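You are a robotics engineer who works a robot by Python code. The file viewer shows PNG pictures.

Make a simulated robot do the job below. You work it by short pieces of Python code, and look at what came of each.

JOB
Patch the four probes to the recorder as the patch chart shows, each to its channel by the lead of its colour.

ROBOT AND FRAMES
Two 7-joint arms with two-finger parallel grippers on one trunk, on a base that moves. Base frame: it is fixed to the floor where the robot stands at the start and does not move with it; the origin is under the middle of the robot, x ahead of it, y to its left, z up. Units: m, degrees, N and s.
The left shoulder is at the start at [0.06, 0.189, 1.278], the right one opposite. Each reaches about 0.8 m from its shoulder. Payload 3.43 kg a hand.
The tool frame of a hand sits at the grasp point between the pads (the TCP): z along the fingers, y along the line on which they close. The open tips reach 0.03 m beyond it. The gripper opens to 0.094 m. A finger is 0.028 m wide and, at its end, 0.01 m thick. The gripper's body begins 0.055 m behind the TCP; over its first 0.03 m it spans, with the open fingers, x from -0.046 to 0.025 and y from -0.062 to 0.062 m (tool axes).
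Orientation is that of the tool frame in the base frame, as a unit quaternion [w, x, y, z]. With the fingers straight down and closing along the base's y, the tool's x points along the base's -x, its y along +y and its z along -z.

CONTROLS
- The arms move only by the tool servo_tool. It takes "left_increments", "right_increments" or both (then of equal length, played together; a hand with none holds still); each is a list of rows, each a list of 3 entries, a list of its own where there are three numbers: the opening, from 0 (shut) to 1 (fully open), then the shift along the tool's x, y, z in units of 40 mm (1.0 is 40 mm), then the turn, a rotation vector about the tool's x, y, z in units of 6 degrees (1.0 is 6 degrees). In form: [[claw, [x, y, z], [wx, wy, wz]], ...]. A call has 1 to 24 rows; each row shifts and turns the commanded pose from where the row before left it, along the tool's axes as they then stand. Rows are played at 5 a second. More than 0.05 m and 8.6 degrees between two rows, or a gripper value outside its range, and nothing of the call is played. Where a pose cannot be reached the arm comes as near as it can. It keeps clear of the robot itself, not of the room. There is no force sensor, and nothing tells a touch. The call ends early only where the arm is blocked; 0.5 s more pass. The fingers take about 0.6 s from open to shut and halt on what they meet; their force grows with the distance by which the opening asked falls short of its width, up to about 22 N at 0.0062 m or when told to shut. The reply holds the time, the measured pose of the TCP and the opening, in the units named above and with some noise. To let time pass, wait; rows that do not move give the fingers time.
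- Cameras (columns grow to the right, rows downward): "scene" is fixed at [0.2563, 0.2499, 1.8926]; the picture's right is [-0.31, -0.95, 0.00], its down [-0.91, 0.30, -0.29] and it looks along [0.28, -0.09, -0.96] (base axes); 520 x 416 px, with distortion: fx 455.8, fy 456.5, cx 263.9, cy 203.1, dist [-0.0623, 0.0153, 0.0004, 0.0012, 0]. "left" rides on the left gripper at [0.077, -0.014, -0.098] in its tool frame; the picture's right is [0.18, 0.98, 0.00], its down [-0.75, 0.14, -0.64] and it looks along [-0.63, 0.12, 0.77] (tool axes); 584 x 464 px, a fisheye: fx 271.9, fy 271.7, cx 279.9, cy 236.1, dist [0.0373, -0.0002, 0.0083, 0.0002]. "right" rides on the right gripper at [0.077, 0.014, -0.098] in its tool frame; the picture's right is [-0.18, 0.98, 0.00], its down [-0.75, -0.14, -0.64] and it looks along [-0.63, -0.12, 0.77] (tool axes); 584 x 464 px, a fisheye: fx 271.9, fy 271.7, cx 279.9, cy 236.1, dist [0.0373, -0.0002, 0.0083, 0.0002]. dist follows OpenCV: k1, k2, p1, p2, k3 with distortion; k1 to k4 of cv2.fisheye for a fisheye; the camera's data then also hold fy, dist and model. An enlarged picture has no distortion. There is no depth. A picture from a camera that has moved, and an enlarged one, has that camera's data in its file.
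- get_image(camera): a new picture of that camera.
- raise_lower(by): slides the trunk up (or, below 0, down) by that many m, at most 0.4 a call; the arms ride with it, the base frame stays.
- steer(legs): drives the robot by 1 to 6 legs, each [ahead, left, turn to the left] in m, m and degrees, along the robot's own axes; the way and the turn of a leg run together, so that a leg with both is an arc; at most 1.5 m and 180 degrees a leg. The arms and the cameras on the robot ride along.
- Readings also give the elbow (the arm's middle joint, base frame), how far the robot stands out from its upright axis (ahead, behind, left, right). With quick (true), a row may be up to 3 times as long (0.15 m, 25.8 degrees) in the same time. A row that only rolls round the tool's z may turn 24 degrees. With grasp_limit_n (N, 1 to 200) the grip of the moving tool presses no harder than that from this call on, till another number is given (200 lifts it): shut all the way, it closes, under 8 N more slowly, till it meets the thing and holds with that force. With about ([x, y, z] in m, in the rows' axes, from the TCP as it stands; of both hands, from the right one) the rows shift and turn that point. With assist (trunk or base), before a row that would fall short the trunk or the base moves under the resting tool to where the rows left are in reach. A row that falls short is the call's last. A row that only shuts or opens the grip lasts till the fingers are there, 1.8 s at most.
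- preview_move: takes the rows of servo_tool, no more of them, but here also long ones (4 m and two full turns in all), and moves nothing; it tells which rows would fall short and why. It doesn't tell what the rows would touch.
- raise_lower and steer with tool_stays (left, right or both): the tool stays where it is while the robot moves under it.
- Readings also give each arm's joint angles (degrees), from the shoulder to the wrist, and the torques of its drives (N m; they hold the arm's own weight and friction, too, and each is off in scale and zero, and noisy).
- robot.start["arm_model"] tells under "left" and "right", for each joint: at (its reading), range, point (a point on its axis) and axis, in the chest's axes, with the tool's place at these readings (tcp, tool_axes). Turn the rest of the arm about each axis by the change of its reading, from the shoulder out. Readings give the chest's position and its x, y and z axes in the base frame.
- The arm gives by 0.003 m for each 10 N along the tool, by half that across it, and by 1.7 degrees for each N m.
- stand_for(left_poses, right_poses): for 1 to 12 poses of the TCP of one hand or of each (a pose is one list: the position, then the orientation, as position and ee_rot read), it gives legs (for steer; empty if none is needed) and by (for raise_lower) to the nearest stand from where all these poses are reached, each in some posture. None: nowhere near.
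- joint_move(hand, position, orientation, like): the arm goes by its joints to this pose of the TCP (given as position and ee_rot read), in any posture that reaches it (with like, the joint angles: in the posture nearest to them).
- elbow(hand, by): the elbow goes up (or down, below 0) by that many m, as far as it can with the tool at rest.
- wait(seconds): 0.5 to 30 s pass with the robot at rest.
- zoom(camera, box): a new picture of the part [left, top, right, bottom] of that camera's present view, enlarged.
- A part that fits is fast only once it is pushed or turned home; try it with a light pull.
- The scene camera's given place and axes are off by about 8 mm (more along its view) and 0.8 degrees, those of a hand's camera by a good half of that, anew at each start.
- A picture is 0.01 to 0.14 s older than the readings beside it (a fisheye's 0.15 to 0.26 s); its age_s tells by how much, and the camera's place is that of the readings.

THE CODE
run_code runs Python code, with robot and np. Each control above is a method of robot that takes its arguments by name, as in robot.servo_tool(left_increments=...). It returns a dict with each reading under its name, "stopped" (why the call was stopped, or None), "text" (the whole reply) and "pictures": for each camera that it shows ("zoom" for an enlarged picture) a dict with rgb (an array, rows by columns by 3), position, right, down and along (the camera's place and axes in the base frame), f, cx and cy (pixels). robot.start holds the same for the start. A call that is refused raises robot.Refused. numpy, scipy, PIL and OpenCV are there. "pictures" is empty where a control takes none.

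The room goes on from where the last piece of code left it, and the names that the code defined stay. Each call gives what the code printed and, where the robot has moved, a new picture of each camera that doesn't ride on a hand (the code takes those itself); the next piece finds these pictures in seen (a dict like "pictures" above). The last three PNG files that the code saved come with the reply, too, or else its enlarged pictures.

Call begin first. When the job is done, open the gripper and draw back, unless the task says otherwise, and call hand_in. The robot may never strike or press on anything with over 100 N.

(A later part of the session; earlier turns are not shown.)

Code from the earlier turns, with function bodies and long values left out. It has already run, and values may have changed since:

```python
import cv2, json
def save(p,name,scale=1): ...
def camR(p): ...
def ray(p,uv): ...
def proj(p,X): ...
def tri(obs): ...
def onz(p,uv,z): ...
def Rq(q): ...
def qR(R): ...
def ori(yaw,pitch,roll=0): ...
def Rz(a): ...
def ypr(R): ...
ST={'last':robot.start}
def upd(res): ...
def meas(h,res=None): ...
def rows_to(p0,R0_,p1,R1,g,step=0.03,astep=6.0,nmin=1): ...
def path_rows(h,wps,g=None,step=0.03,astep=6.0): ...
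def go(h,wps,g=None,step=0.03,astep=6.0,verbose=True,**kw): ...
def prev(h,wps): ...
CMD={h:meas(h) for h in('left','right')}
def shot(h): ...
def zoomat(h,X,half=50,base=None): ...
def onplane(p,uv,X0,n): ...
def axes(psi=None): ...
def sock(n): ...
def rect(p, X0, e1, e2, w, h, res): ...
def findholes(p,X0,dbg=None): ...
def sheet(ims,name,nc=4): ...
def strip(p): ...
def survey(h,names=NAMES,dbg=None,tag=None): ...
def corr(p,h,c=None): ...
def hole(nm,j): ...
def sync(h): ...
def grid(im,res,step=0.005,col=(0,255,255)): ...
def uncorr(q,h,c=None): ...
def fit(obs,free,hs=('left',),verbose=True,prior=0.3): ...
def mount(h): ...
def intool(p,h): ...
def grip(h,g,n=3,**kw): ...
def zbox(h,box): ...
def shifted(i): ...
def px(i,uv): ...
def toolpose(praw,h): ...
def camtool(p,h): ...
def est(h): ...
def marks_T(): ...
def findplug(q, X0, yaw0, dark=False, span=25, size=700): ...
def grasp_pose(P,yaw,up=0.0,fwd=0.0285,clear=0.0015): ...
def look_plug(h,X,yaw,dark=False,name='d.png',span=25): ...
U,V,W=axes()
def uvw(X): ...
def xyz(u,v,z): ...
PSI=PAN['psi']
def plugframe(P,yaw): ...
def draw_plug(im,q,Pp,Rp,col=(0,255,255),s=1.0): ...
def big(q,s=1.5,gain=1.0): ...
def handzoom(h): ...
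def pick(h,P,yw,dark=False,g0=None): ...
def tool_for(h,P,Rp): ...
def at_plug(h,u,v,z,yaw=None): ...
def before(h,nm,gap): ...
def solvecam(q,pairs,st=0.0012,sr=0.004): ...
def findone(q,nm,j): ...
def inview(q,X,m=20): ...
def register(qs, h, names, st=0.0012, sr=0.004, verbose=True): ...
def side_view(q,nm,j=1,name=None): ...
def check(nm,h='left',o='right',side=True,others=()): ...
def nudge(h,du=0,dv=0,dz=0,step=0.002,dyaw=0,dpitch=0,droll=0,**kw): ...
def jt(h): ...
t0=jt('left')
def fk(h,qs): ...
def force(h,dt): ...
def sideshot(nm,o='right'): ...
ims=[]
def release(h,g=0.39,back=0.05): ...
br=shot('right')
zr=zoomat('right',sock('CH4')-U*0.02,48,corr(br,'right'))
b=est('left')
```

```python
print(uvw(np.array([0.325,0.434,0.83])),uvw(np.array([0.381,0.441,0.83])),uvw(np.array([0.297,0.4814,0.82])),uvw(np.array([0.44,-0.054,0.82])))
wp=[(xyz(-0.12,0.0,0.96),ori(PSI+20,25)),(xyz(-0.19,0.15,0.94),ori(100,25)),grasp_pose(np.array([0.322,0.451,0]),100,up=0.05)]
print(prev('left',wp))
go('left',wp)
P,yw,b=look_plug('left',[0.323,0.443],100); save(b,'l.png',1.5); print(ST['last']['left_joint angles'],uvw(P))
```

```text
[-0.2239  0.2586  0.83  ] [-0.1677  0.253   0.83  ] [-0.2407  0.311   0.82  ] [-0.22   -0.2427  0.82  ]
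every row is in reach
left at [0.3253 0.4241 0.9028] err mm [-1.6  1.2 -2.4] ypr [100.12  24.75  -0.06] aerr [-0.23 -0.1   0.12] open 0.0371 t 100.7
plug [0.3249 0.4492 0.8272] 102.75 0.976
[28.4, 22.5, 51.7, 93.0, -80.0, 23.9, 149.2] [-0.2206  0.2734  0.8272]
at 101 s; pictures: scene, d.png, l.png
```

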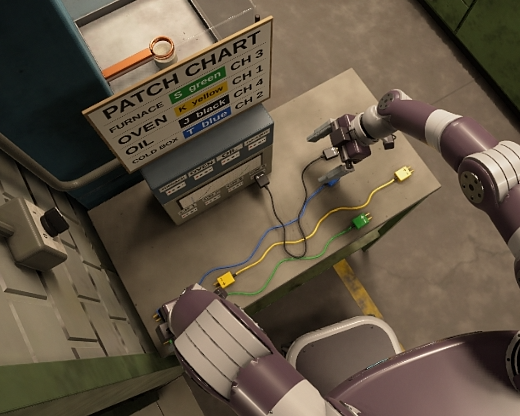

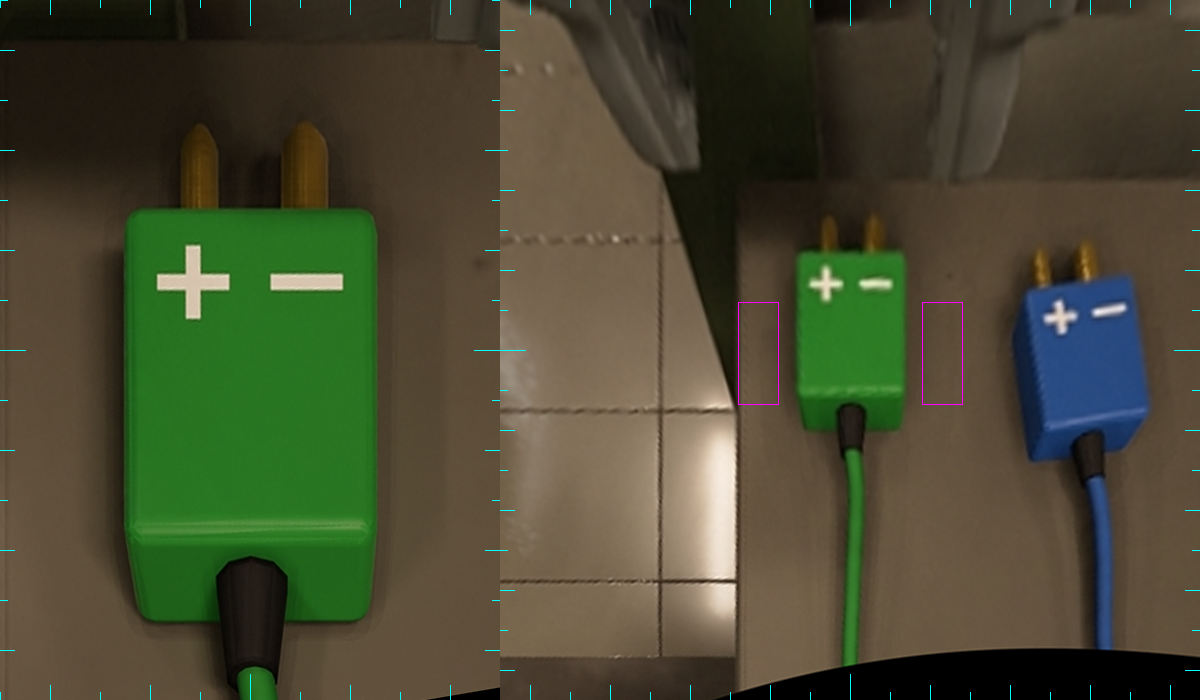

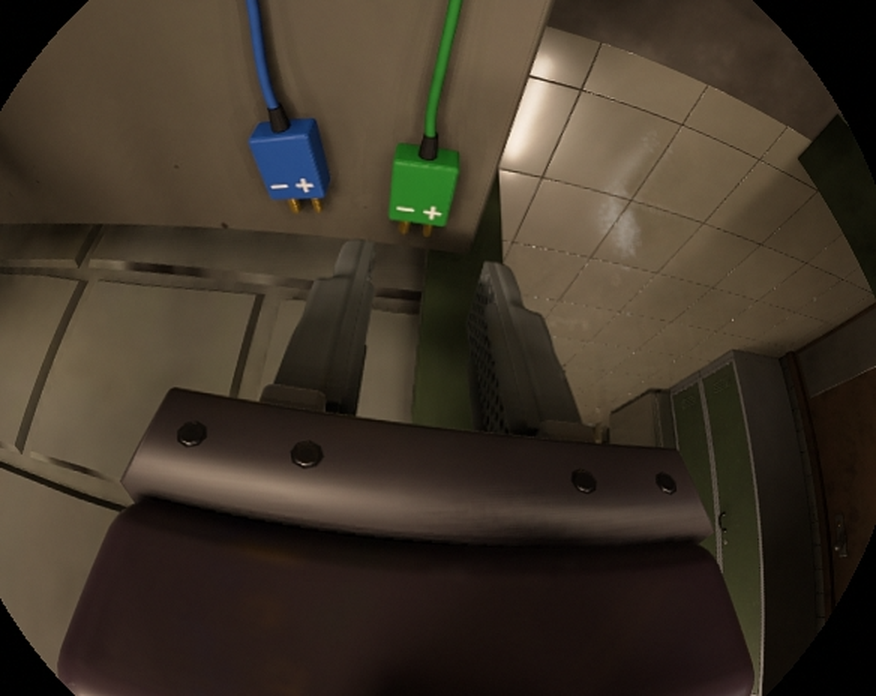

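```python
z0,z1=pick('left',P,yw)
```

```text
left at [0.3312 0.4223 0.8687] err mm [0.  0.9 5.5] ypr [102.64  25.36   0.32] aerr [ 0.28  0.39 -0.11] open 0.0371 t 102.9
again [0.3244 0.4485 0.8272] 103.25 0.945
left at [0.3322 0.421  0.8545] err mm [ 1.3  0.2 -0.7] ypr [103.21  24.99  -0.1 ] aerr [ 0.02 -0.1  -0.04] open 0.0371 t 104.4
tcp [0.3336 0.4216 0.8551] [103.095   24.9923  -0.1806]
opening 0.0251
gripped [0.3271 0.451  0.8272] 102.5 0.737
in hand (array([-0.0154, -0.0005,  0.0378]), array([[-0.9066, -0.0102, -0.4219],
       [-0.0104,  0.9999, -0.0018],
       [ 0.4219,  0.0027, -0.9066]]))
left at [0.3315 0.4213 0.8746] err mm [-1.8 -0.4 -0.4] ypr [103.11  24.89  -0.15] aerr [-0.06 -0.06  0.01] open 0.0251 t 107.8
at 108 s; pictures: scene, d.png
```

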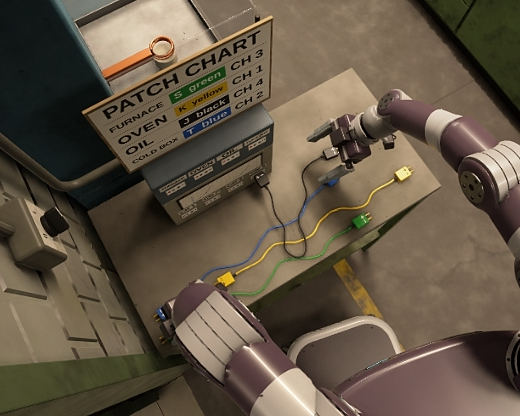

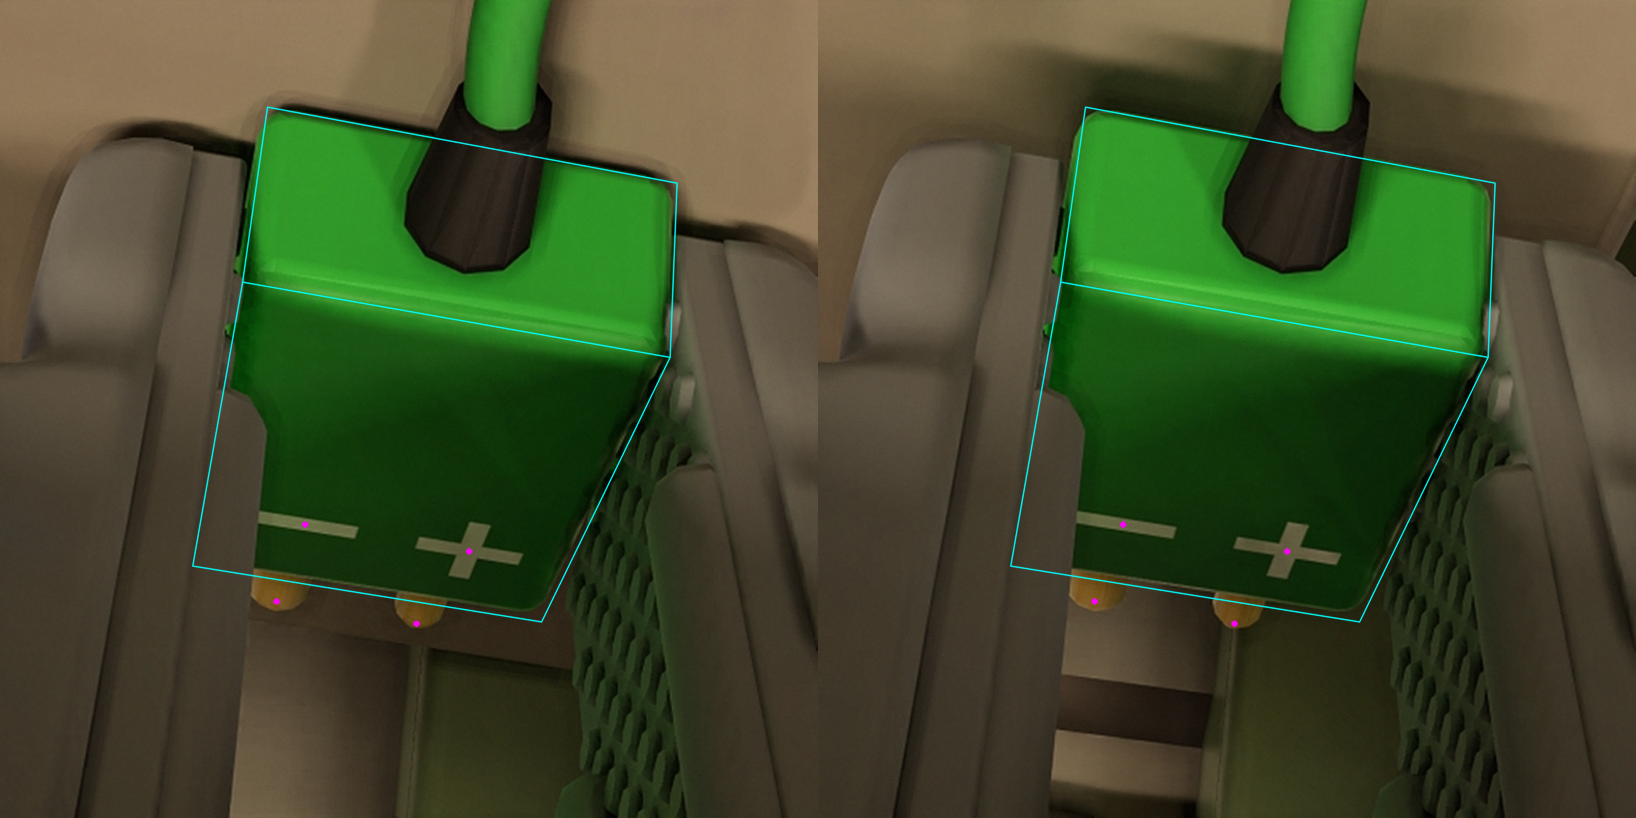

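```python
go('left',[at_plug('left',-0.215,0.245,0.93,100),at_plug('left',-0.10,0.22,0.94,80),at_plug('left',-0.06,0.14,0.92,52)],step=0.015,astep=4)
save(zbox('scene',[130,130,430,370]),'z1.png',2)
```

```text
left at [0.4923 0.3311 0.948 ] err mm [-0.2 -0.1  0.2] ypr [52.89 24.95 -0.16] aerr [-0.03 -0.04  0.29] open 0.0251 t 112.9
at 113 s; pictures: scene, z1.png
```

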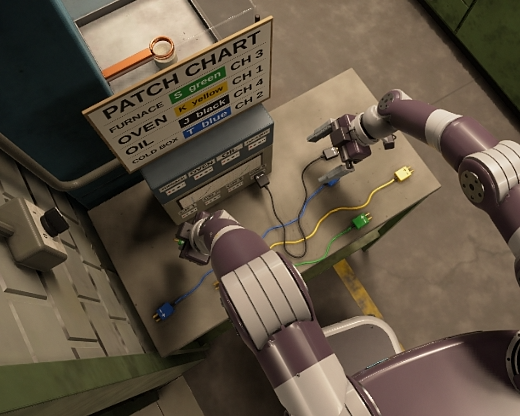

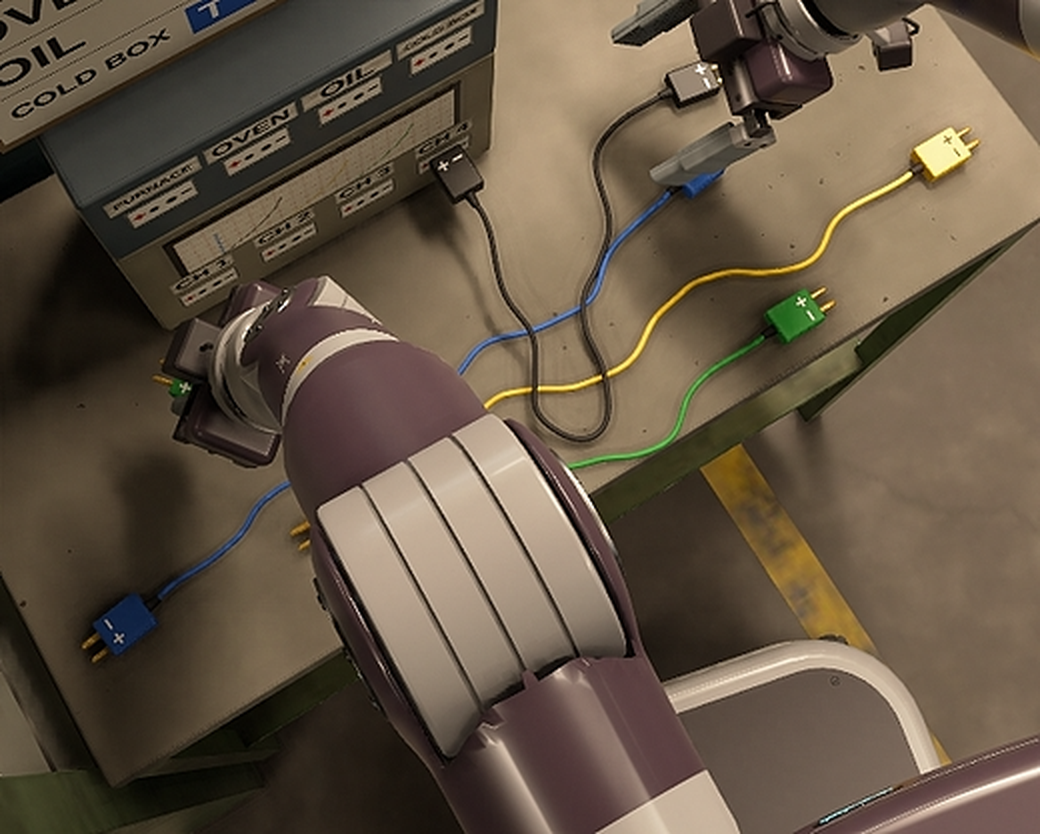

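```python
go('left',[at_plug('left',-0.04,0.05,0.89,35)],step=0.012,astep=3)
z1=zbox('scene',[200,130,440,320]); br=shot('right')
sheet([big(z1,1.6),big(br,1.4)],'d.png',2)
```

```text
left at [0.527  0.2529 0.9169] err mm [ 1.1 -1.5 -0.9] ypr [35.76 24.95 -0.16] aerr [-0.05 -0.03  0.16] open 0.0251 t 114.9
at 115 s; pictures: scene, d.png
```

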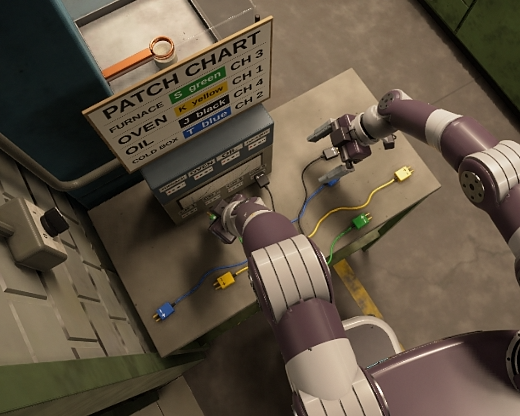

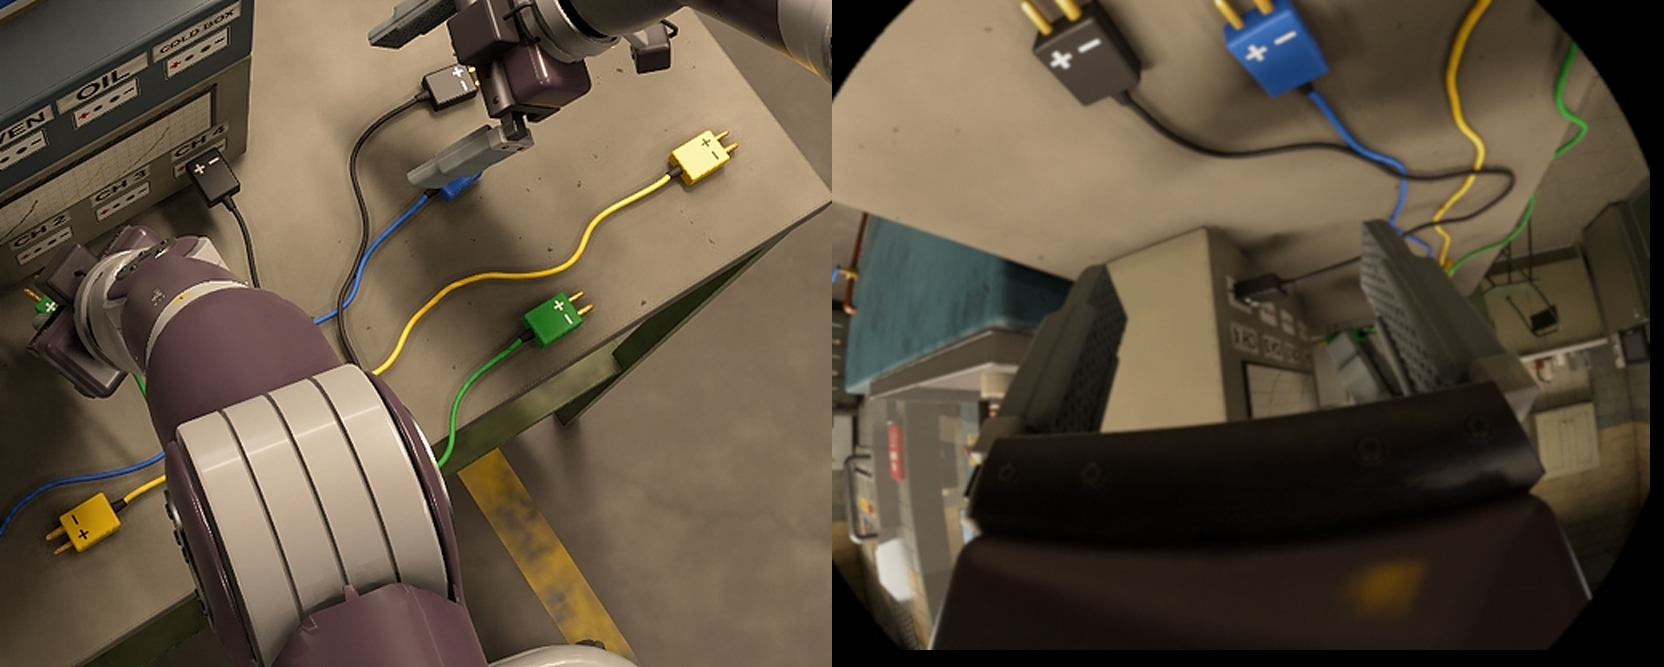

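```python
go('left',[before('left','CH3',0.03)],step=0.01,astep=3)
z1=zbox('scene',[200,130,440,320])
go('right',[(xyz(-0.055,-0.21,0.955),ori(PSI+72,35))])
go('left',[before('left','CH3',0.0148+0.006)],step=0.005)
check('CH3',others=['CH2','CH1']); save(z1,'z1.png',1.6)
```

```text
left at [0.5487 0.1858 0.8915] err mm [-0.4 -2.3  0.4] ypr [13.41 25.02 -0.03] aerr [ 0.08 -0.04  0.  ] open 0.0251 t 117.1
right at [0.5962 0.0168 0.9565] err mm [2.6 2.3 1.5] ypr [84.85 35.12 -0.41] aerr [ 0.08 -0.42  0.04] open 0.0941 t 118.0
left at [0.5575 0.1904 0.8918] err mm [-0.5  0.2  0.7] ypr [13.51 24.88 -0.04] aerr [0.04 0.09 0.1 ] open 0.0251 t 118.8
left holes [('CH3', 0, [np.float64(0.6), np.float64(-0.0)]), ('CH2', 0, [np.float64(0.9), np.float64(0.0)]), ('CH1', 0, [np.float64(1.2), np.float64(-0.1)]), ('CH1', 1, [np.float64(1.1), np.float64(-0.1)])] maxres 0.05
tips rel. socket u,v,z mm [-5.75 -1.71 -0.67] roll,pitch,yaw [0.07 0.06 0.12]
right holes [('CH1', 0, [np.float64(6.1), np.float64(-1.9)]), ('CH1', 1, [np.float64(5.9), np.float64(-2.0)]), ('CH2', 0, [np.float64(5.0), np.float64(-2.0)]), ('CH2', 1, [np.float64(4.9), np.float64(-1.8)]), ('CH3', 0, [np.float64(4.0), np.float64(-1.9)]), ('CH3', 1, [np.float64(3.8), np.float64(-1.9)])] maxres 0.1
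at 119 s; pictures: scene, d.png, z1.png
```

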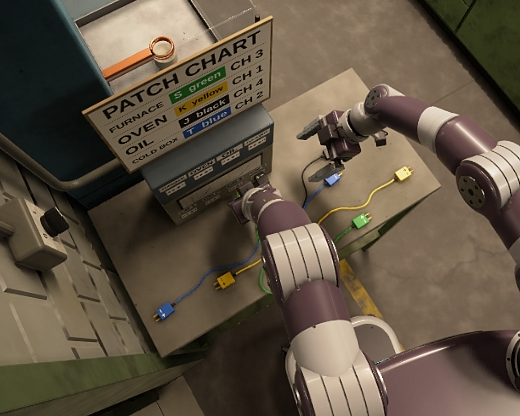

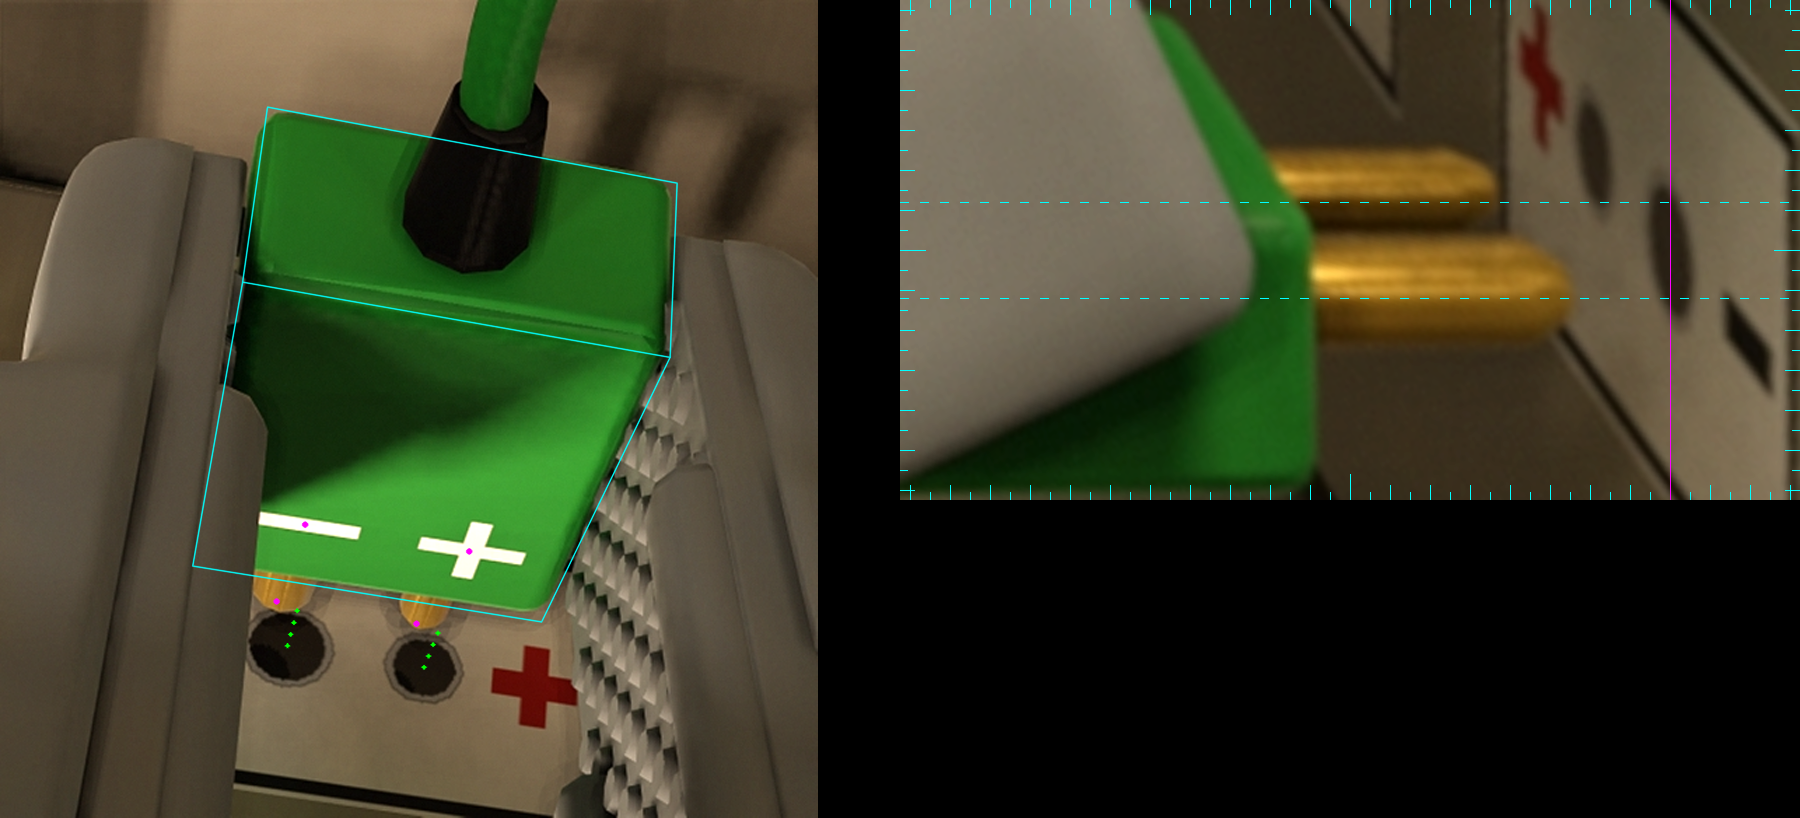

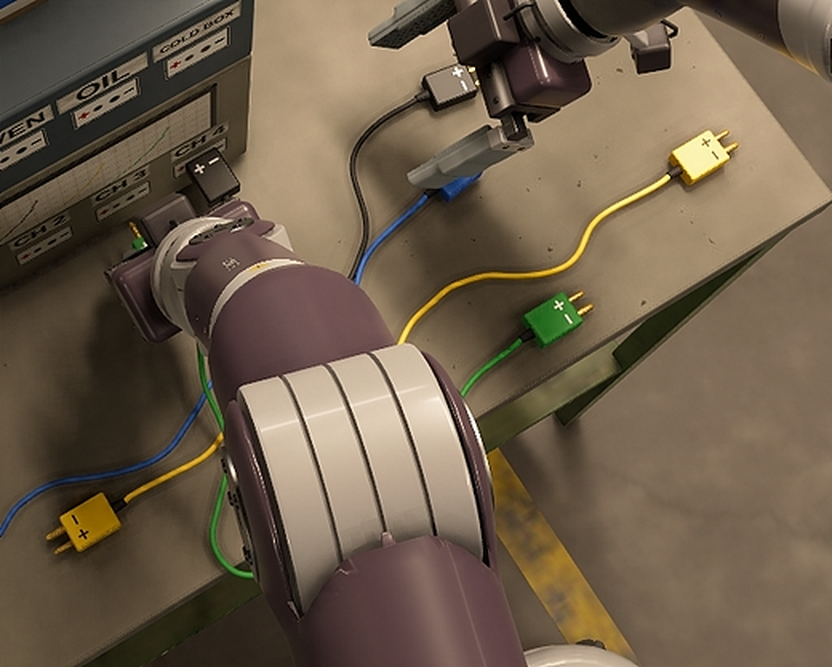

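```python
nudge('left',2.5,1.15,1.4)
check('CH3',others=['CH1'])
```

```text
left at [0.561  0.192  0.8928] err mm [0.1 1.9 0.9] ypr [13.51 24.88 -0.04] aerr [-0.01  0.02 -0.02] open 0.0251 t 120.0
left holes [('CH3', 0, [np.float64(0.5), np.float64(1.0)]), ('CH1', 0, [np.float64(0.3), np.float64(0.8)]), ('CH1', 1, [np.float64(0.4), np.float64(0.8)])] maxres 0.02
tips rel. socket u,v,z mm [-3.59  0.1   0.27] roll,pitch,yaw [ 0.12  0.06 -0.03]
right holes [('CH1', 0, [np.float64(6.1), np.float64(-1.9)]), ('CH1', 1, [np.float64(5.8), np.float64(-2.0)]), ('CH2', 0, [np.float64(4.9), np.float64(-2.0)]), ('CH2', 1, [np.float64(4.8), np.float64(-1.8)]), ('CH3', 0, [np.float64(4.0), np.float64(-1.9)]), ('CH3', 1, [np.float64(3.9), np.float64(-1.9)])] maxres 0.12
at 120 s; pictures: scene, d.png
```

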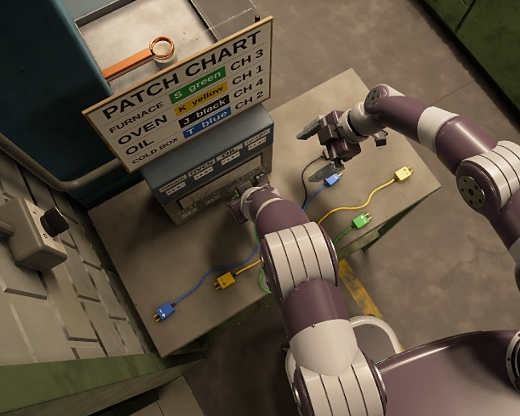

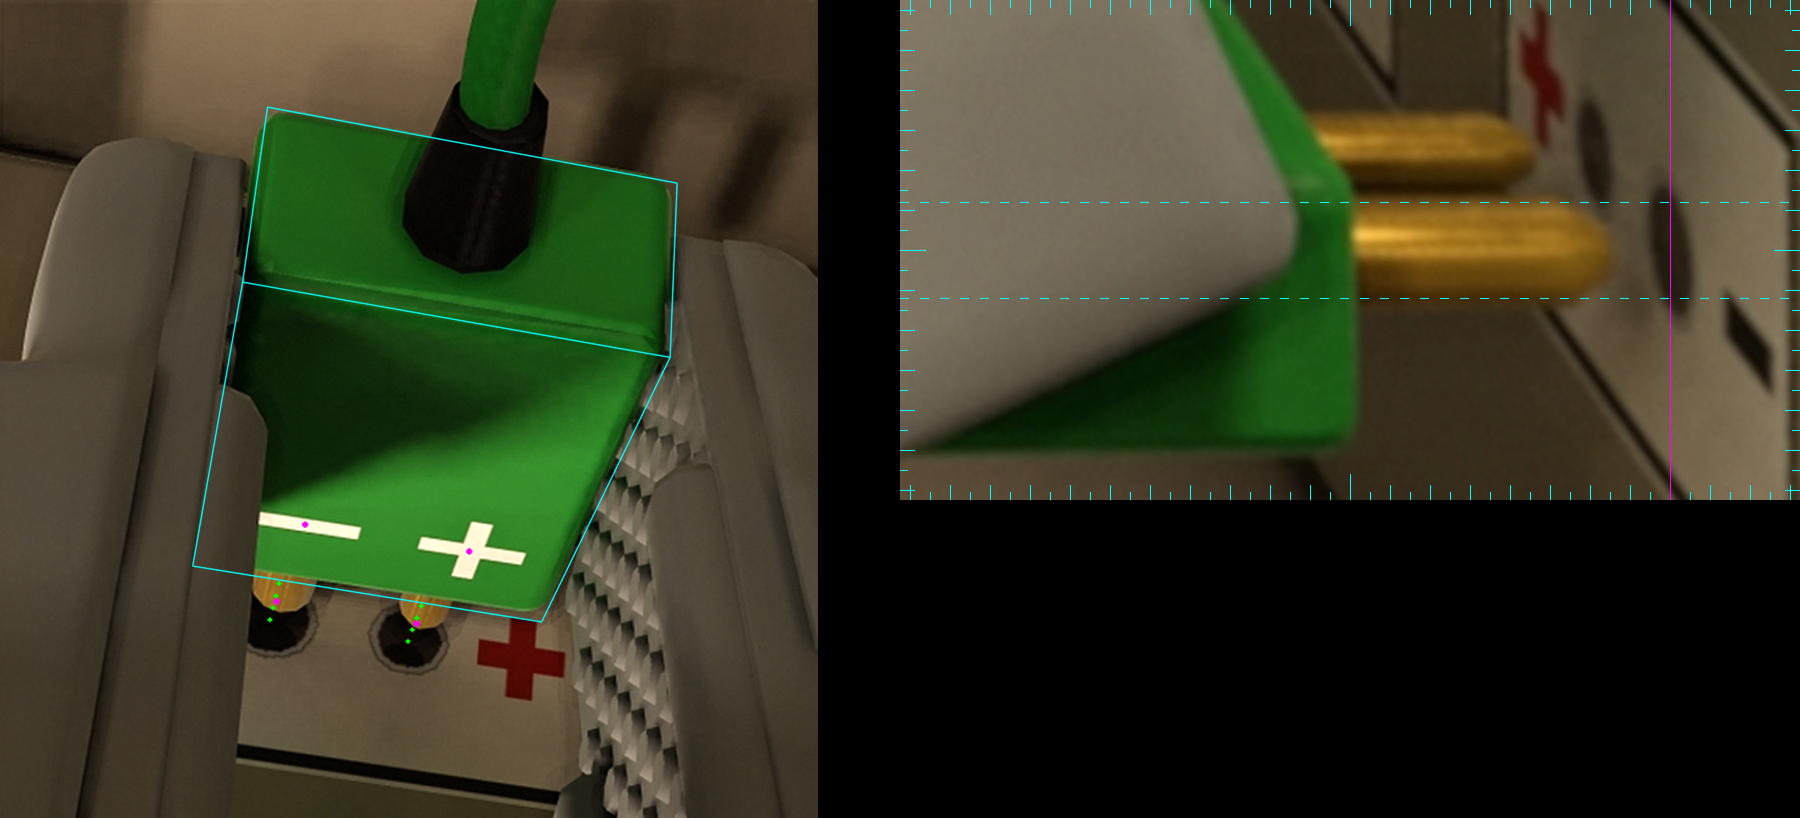

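```python
def push(h,nm,gap,o='right',side=True):
    global t0
    upd(robot.wait(seconds=0.5)); t0=jt(h); u0=uvw(meas(h)[0])[0]; tot=0; ims=[]
    plan=[gap+3,3,4,4,2,2,2,2]
    for k,d in enumerate(plan):
        nudge(h,d,0,0,verbose=False); upd(robot.wait(seconds=0.5)); tot+=d
        F=force(h,jt(h)-t0); print('cmd depth %.1f'%(tot-gap),'read depth %.1f'%((uvw(meas(h)[0])[0]-u0)*1000-gap),F)
        if k in(1,len(plan)-1) and side: ims.append(sideshot(nm,o))
        if (k<2 and F[0]>6) or F[0]>18:
            print('resistance; stop'); 
            if side: ims.append(sideshot(nm,o))
            break
    ims.append(cv2.resize(big(handzoom(h),1,1.5),(500,500))); sheet(ims,'d.png',3)
nudge('left',0,-0.5,0.2)
push('left','CH3',2.9)
```

```text
left at [0.561  0.1919 0.893 ] err mm [0.5 1.6 1.4] ypr [13.52 25.01 -0.06] aerr [-0.04 -0.13  0.14] open 0.0251 t 120.7
cmd depth 3.0 read depth 1.0 [-0.8 -0.1  0.9]
cmd depth 6.0 read depth 3.4 [ 1.8 -0.7  0.2]
cmd depth 10.0 read depth 7.0 [2.3 0.4 1. ]
cmd depth 14.0 read depth 9.0 [6.6 0.2 0.1]
cmd depth 16.0 read depth 10.7 [7.4 0.8 1.2]
cmd depth 18.0 read depth 12.4 [5.5 0.  1.3]
cmd depth 20.0 read depth 12.9 [6.8 1.2 3. ]
cmd depth 22.0 read depth 12.9 [ 8.4 -0.   1.3]
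at 131 s; pictures: scene
```

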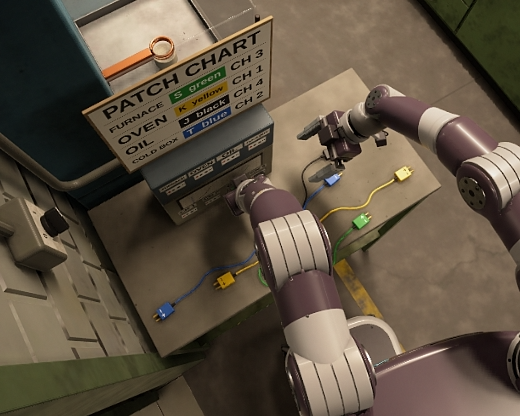

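View /workdir/runs/start0/d.png

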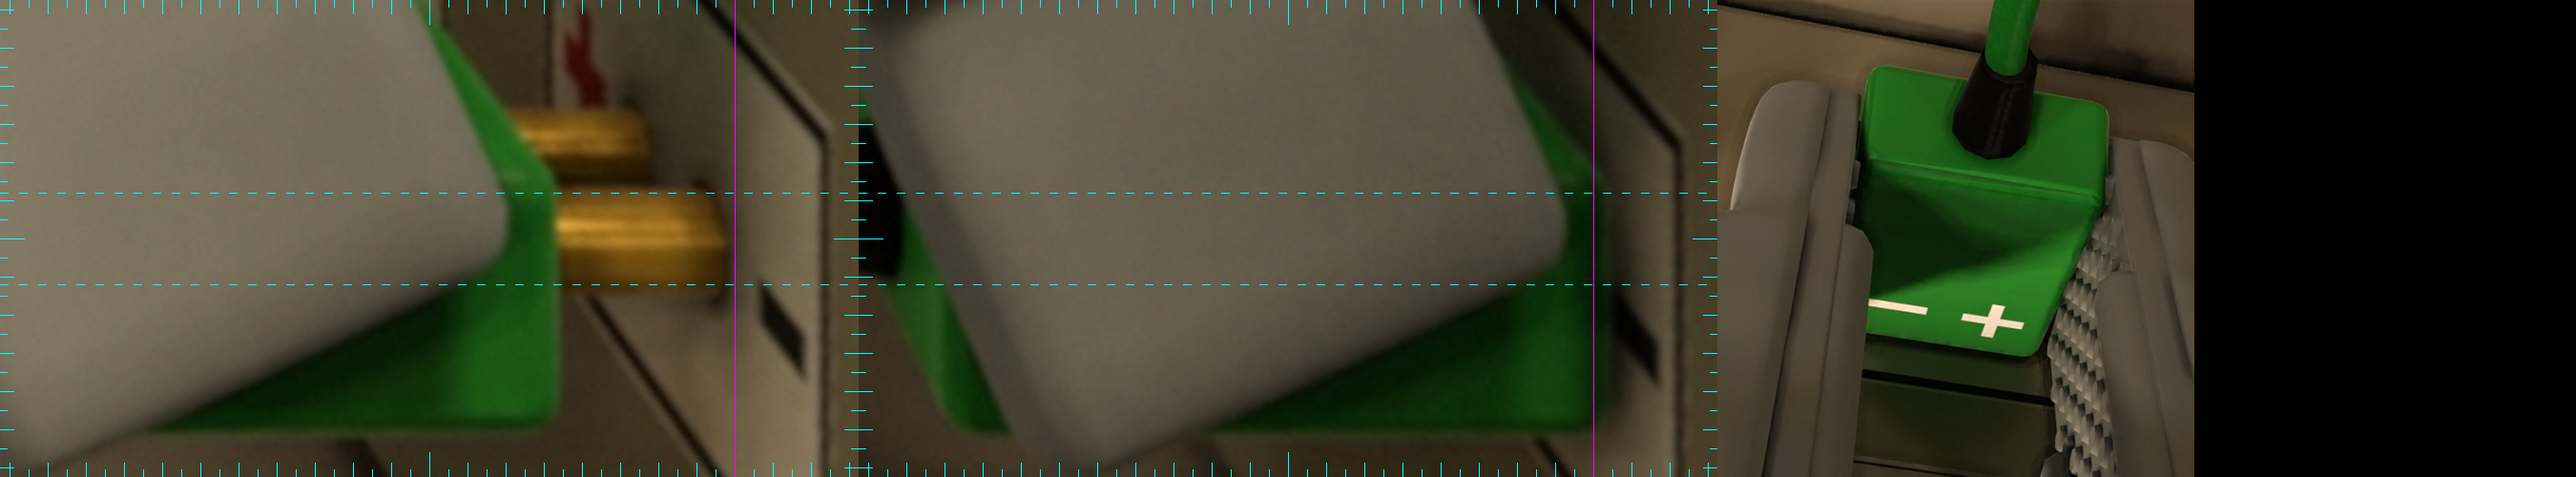

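```python
def seat(h,nm,o='right',side=True):
    ims=[]
    for d in (2,-8,-3.5):
        nudge(h,d,0,0,verbose=False); upd(robot.wait(seconds=0.5)); print(d,force(h,jt(h)-t0),uvw(meas(h)[0]))
        if d!=-8: ims.append(sideshot(nm,o) if side else big(handzoom(h),1,1.5))
    nudge(h,3.5,0,0,verbose=False); return ims
ims=seat('left','CH3')
release('left')
upd(robot.wait(seconds=0.5)); br=shot('right'); zr=zoomat('right',sock('CH3')-U*0.02,48,corr(br,'right'))
b=est('left'); sheet(ims+[big(zr,1,1.3),big(b,1.25,1.3)],'d.png',2)
```

```text
2 [14.7  1.4 -0.6] [-0.0297 -0.029   0.8928]
-8 [1.1 0.5 2.2] [-0.0299 -0.0291  0.8925]
-3.5 [-4.9 -1.5  3.7] [-0.0301 -0.0292  0.8923]
left at [0.5379 0.1862 0.9397] err mm [-1.3  0.4  2.7] ypr [13.4  24.99 -0.03] aerr [ 0.15 -0.1   0.  ] open 0.037 t 138.4
at 139 s; pictures: scene, d.png
```

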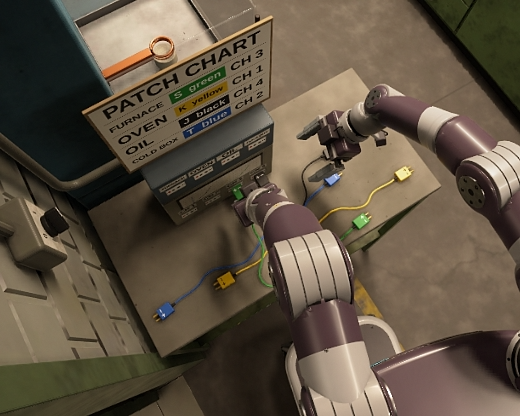

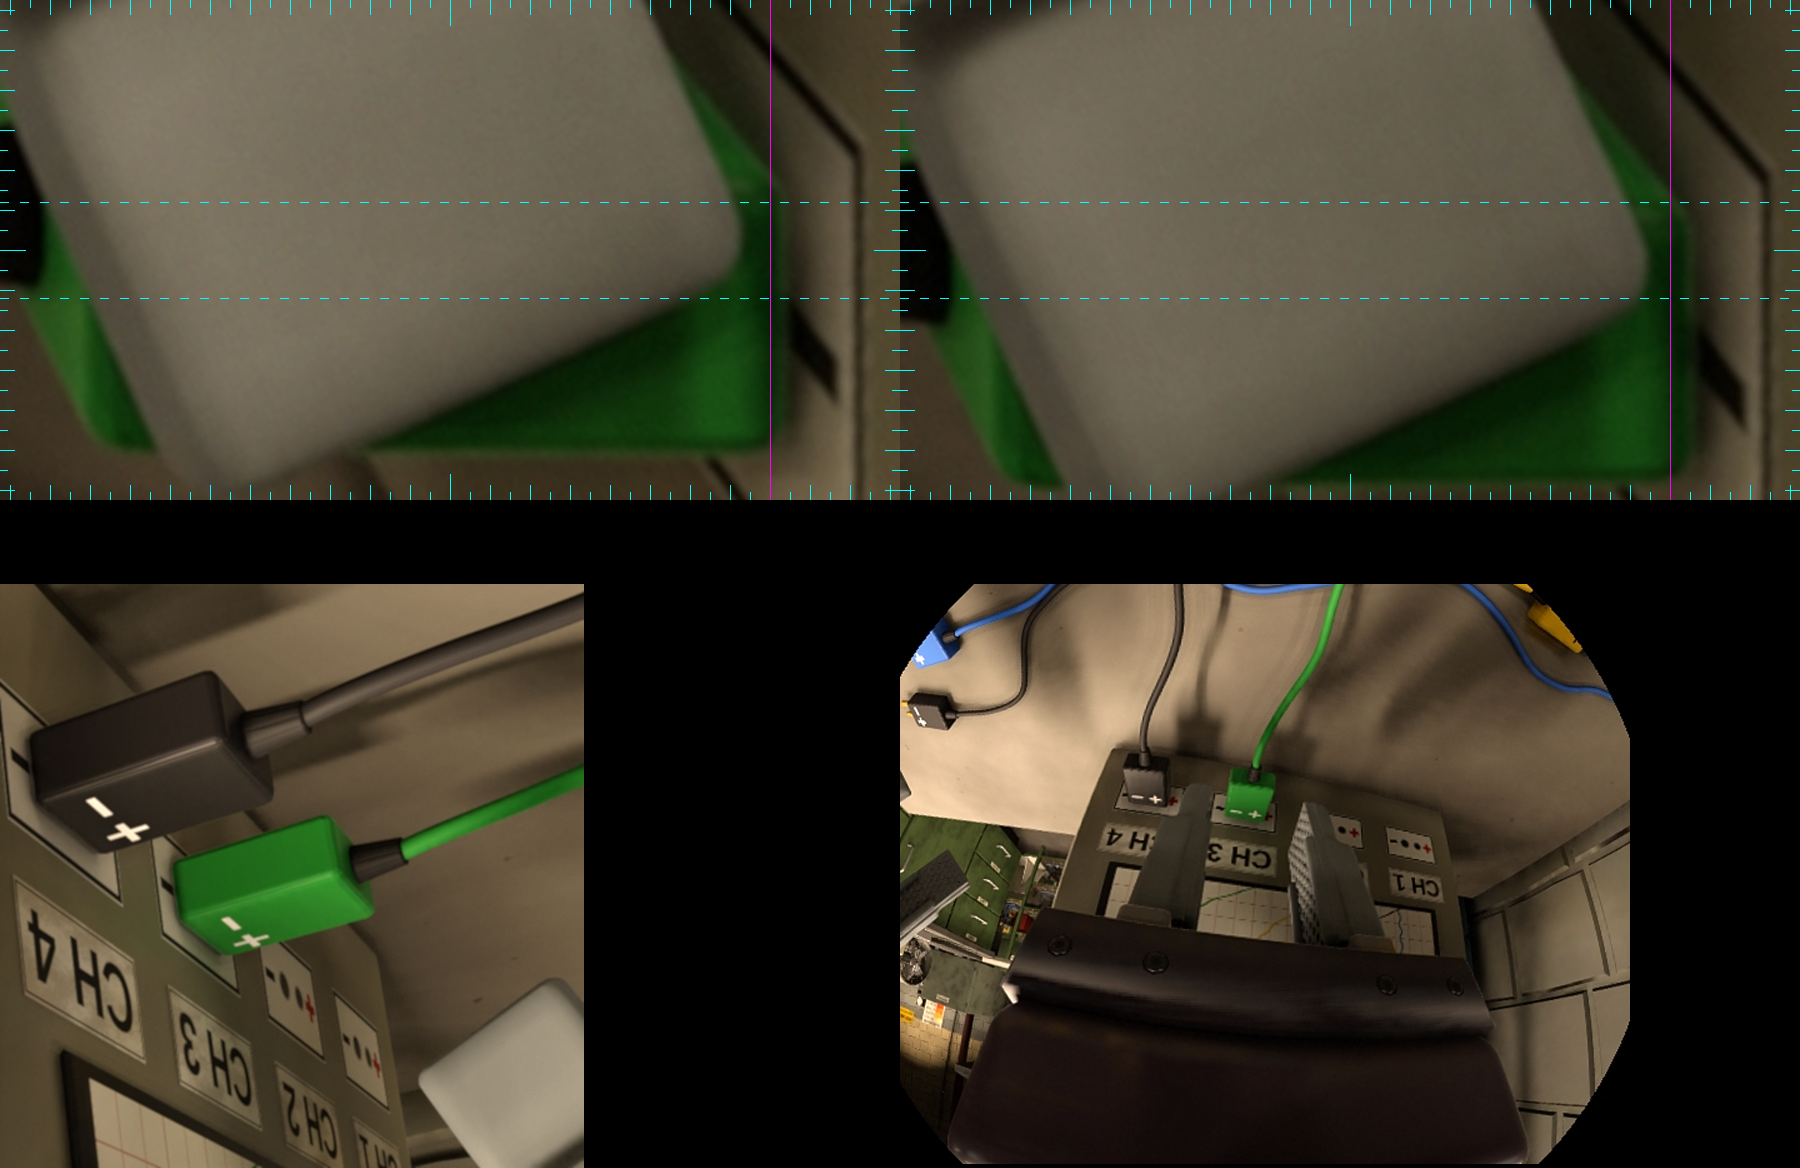

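```python
wp=[(xyz(-0.12,0.05,0.96),ori(PSI+30,25)),(xyz(-0.16,0.17,0.93),ori(105,25)),grasp_pose(xyz(-0.169,0.267,0),110,up=0.05)]
print(prev('left',wp))
go('left',wp)
P,yw,b=look_plug('left',xyz(-0.168,0.259,0),110); print(ST['last']['left_joint angles'],uvw(P))
save(zbox('scene',[130,130,430,370]),'z1.png',2)
```

```text
every row is in reach
left at [0.3855 0.4275 0.9068] err mm [-0.9 -0.1  1.6] ypr [110.21  24.82   0.14] aerr [-0.21  0.07  0.21] open 0.037 t 143.3
plug [0.3798 0.4525 0.8272] 110.75 0.955
[24.0, 29.7, 47.6, 77.8, -49.8, 33.2, 130.4] [-0.1663  0.2645  0.8272]
at 144 s; pictures: scene, d.png, z1.png
```

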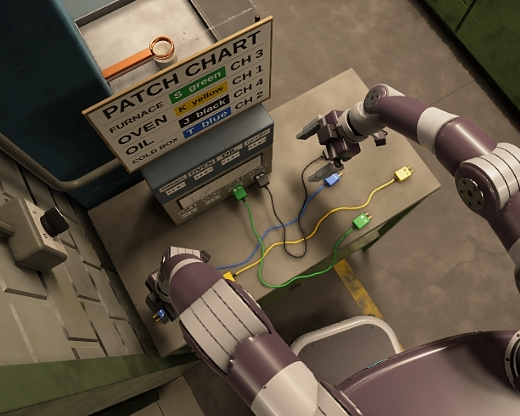

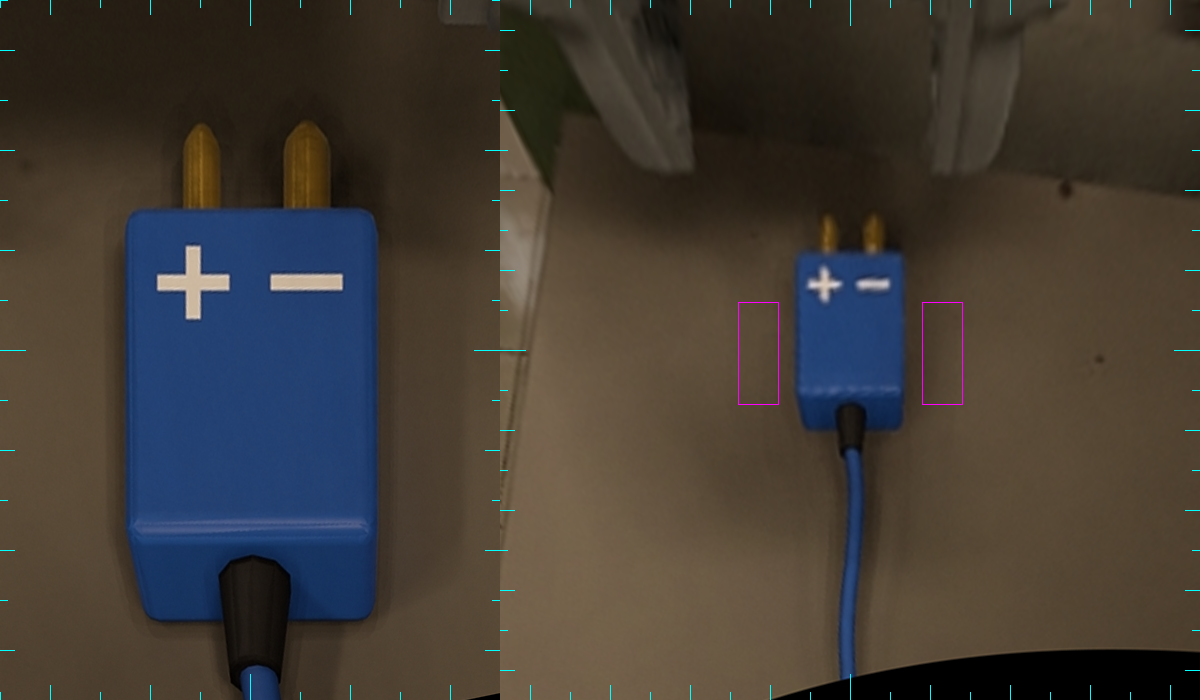

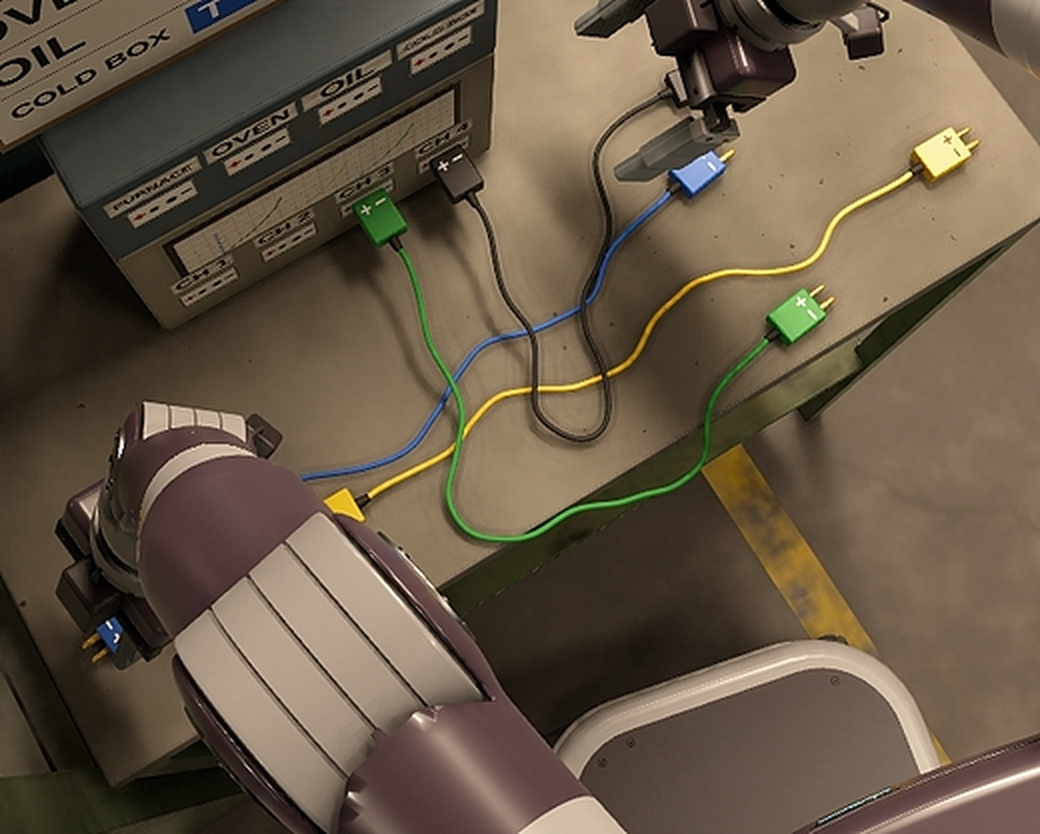

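```python
z0,z1=pick('left',P,yw)
```

```text
left at [0.39   0.4287 0.8639] err mm [0.1 2.9 0.7] ypr [110.71  25.09   0.07] aerr [ 0.06  0.09 -0.04] open 0.037 t 145.0
again [0.3787 0.4522 0.8272] 111.0 0.951
left at [0.3898 0.4265 0.8572] err mm [0.9 0.9 2. ] ypr [110.71  25.09   0.07] aerr [ 0.06  0.09 -0.29] open 0.037 t 146.2
tcp [0.3912 0.4248 0.8569] [110.6752  25.1248   0.1082]
opening 0.0248
gripped [0.3799 0.4552 0.8272] 110.25 0.877
in hand (array([-0.0166, -0.0003,  0.0403]), array([[-0.9057, -0.0054, -0.424 ],
       [-0.0074,  1.    ,  0.0031],
       [ 0.4239,  0.0059, -0.9057]]))
left at [0.39   0.4272 0.8753] err mm [-1.   2.1 -1.4] ypr [110.75  25.12   0.22] aerr [0.01 0.05 0.07] open 0.0248 t 149.8
at 150 s; pictures: scene, d.png
```

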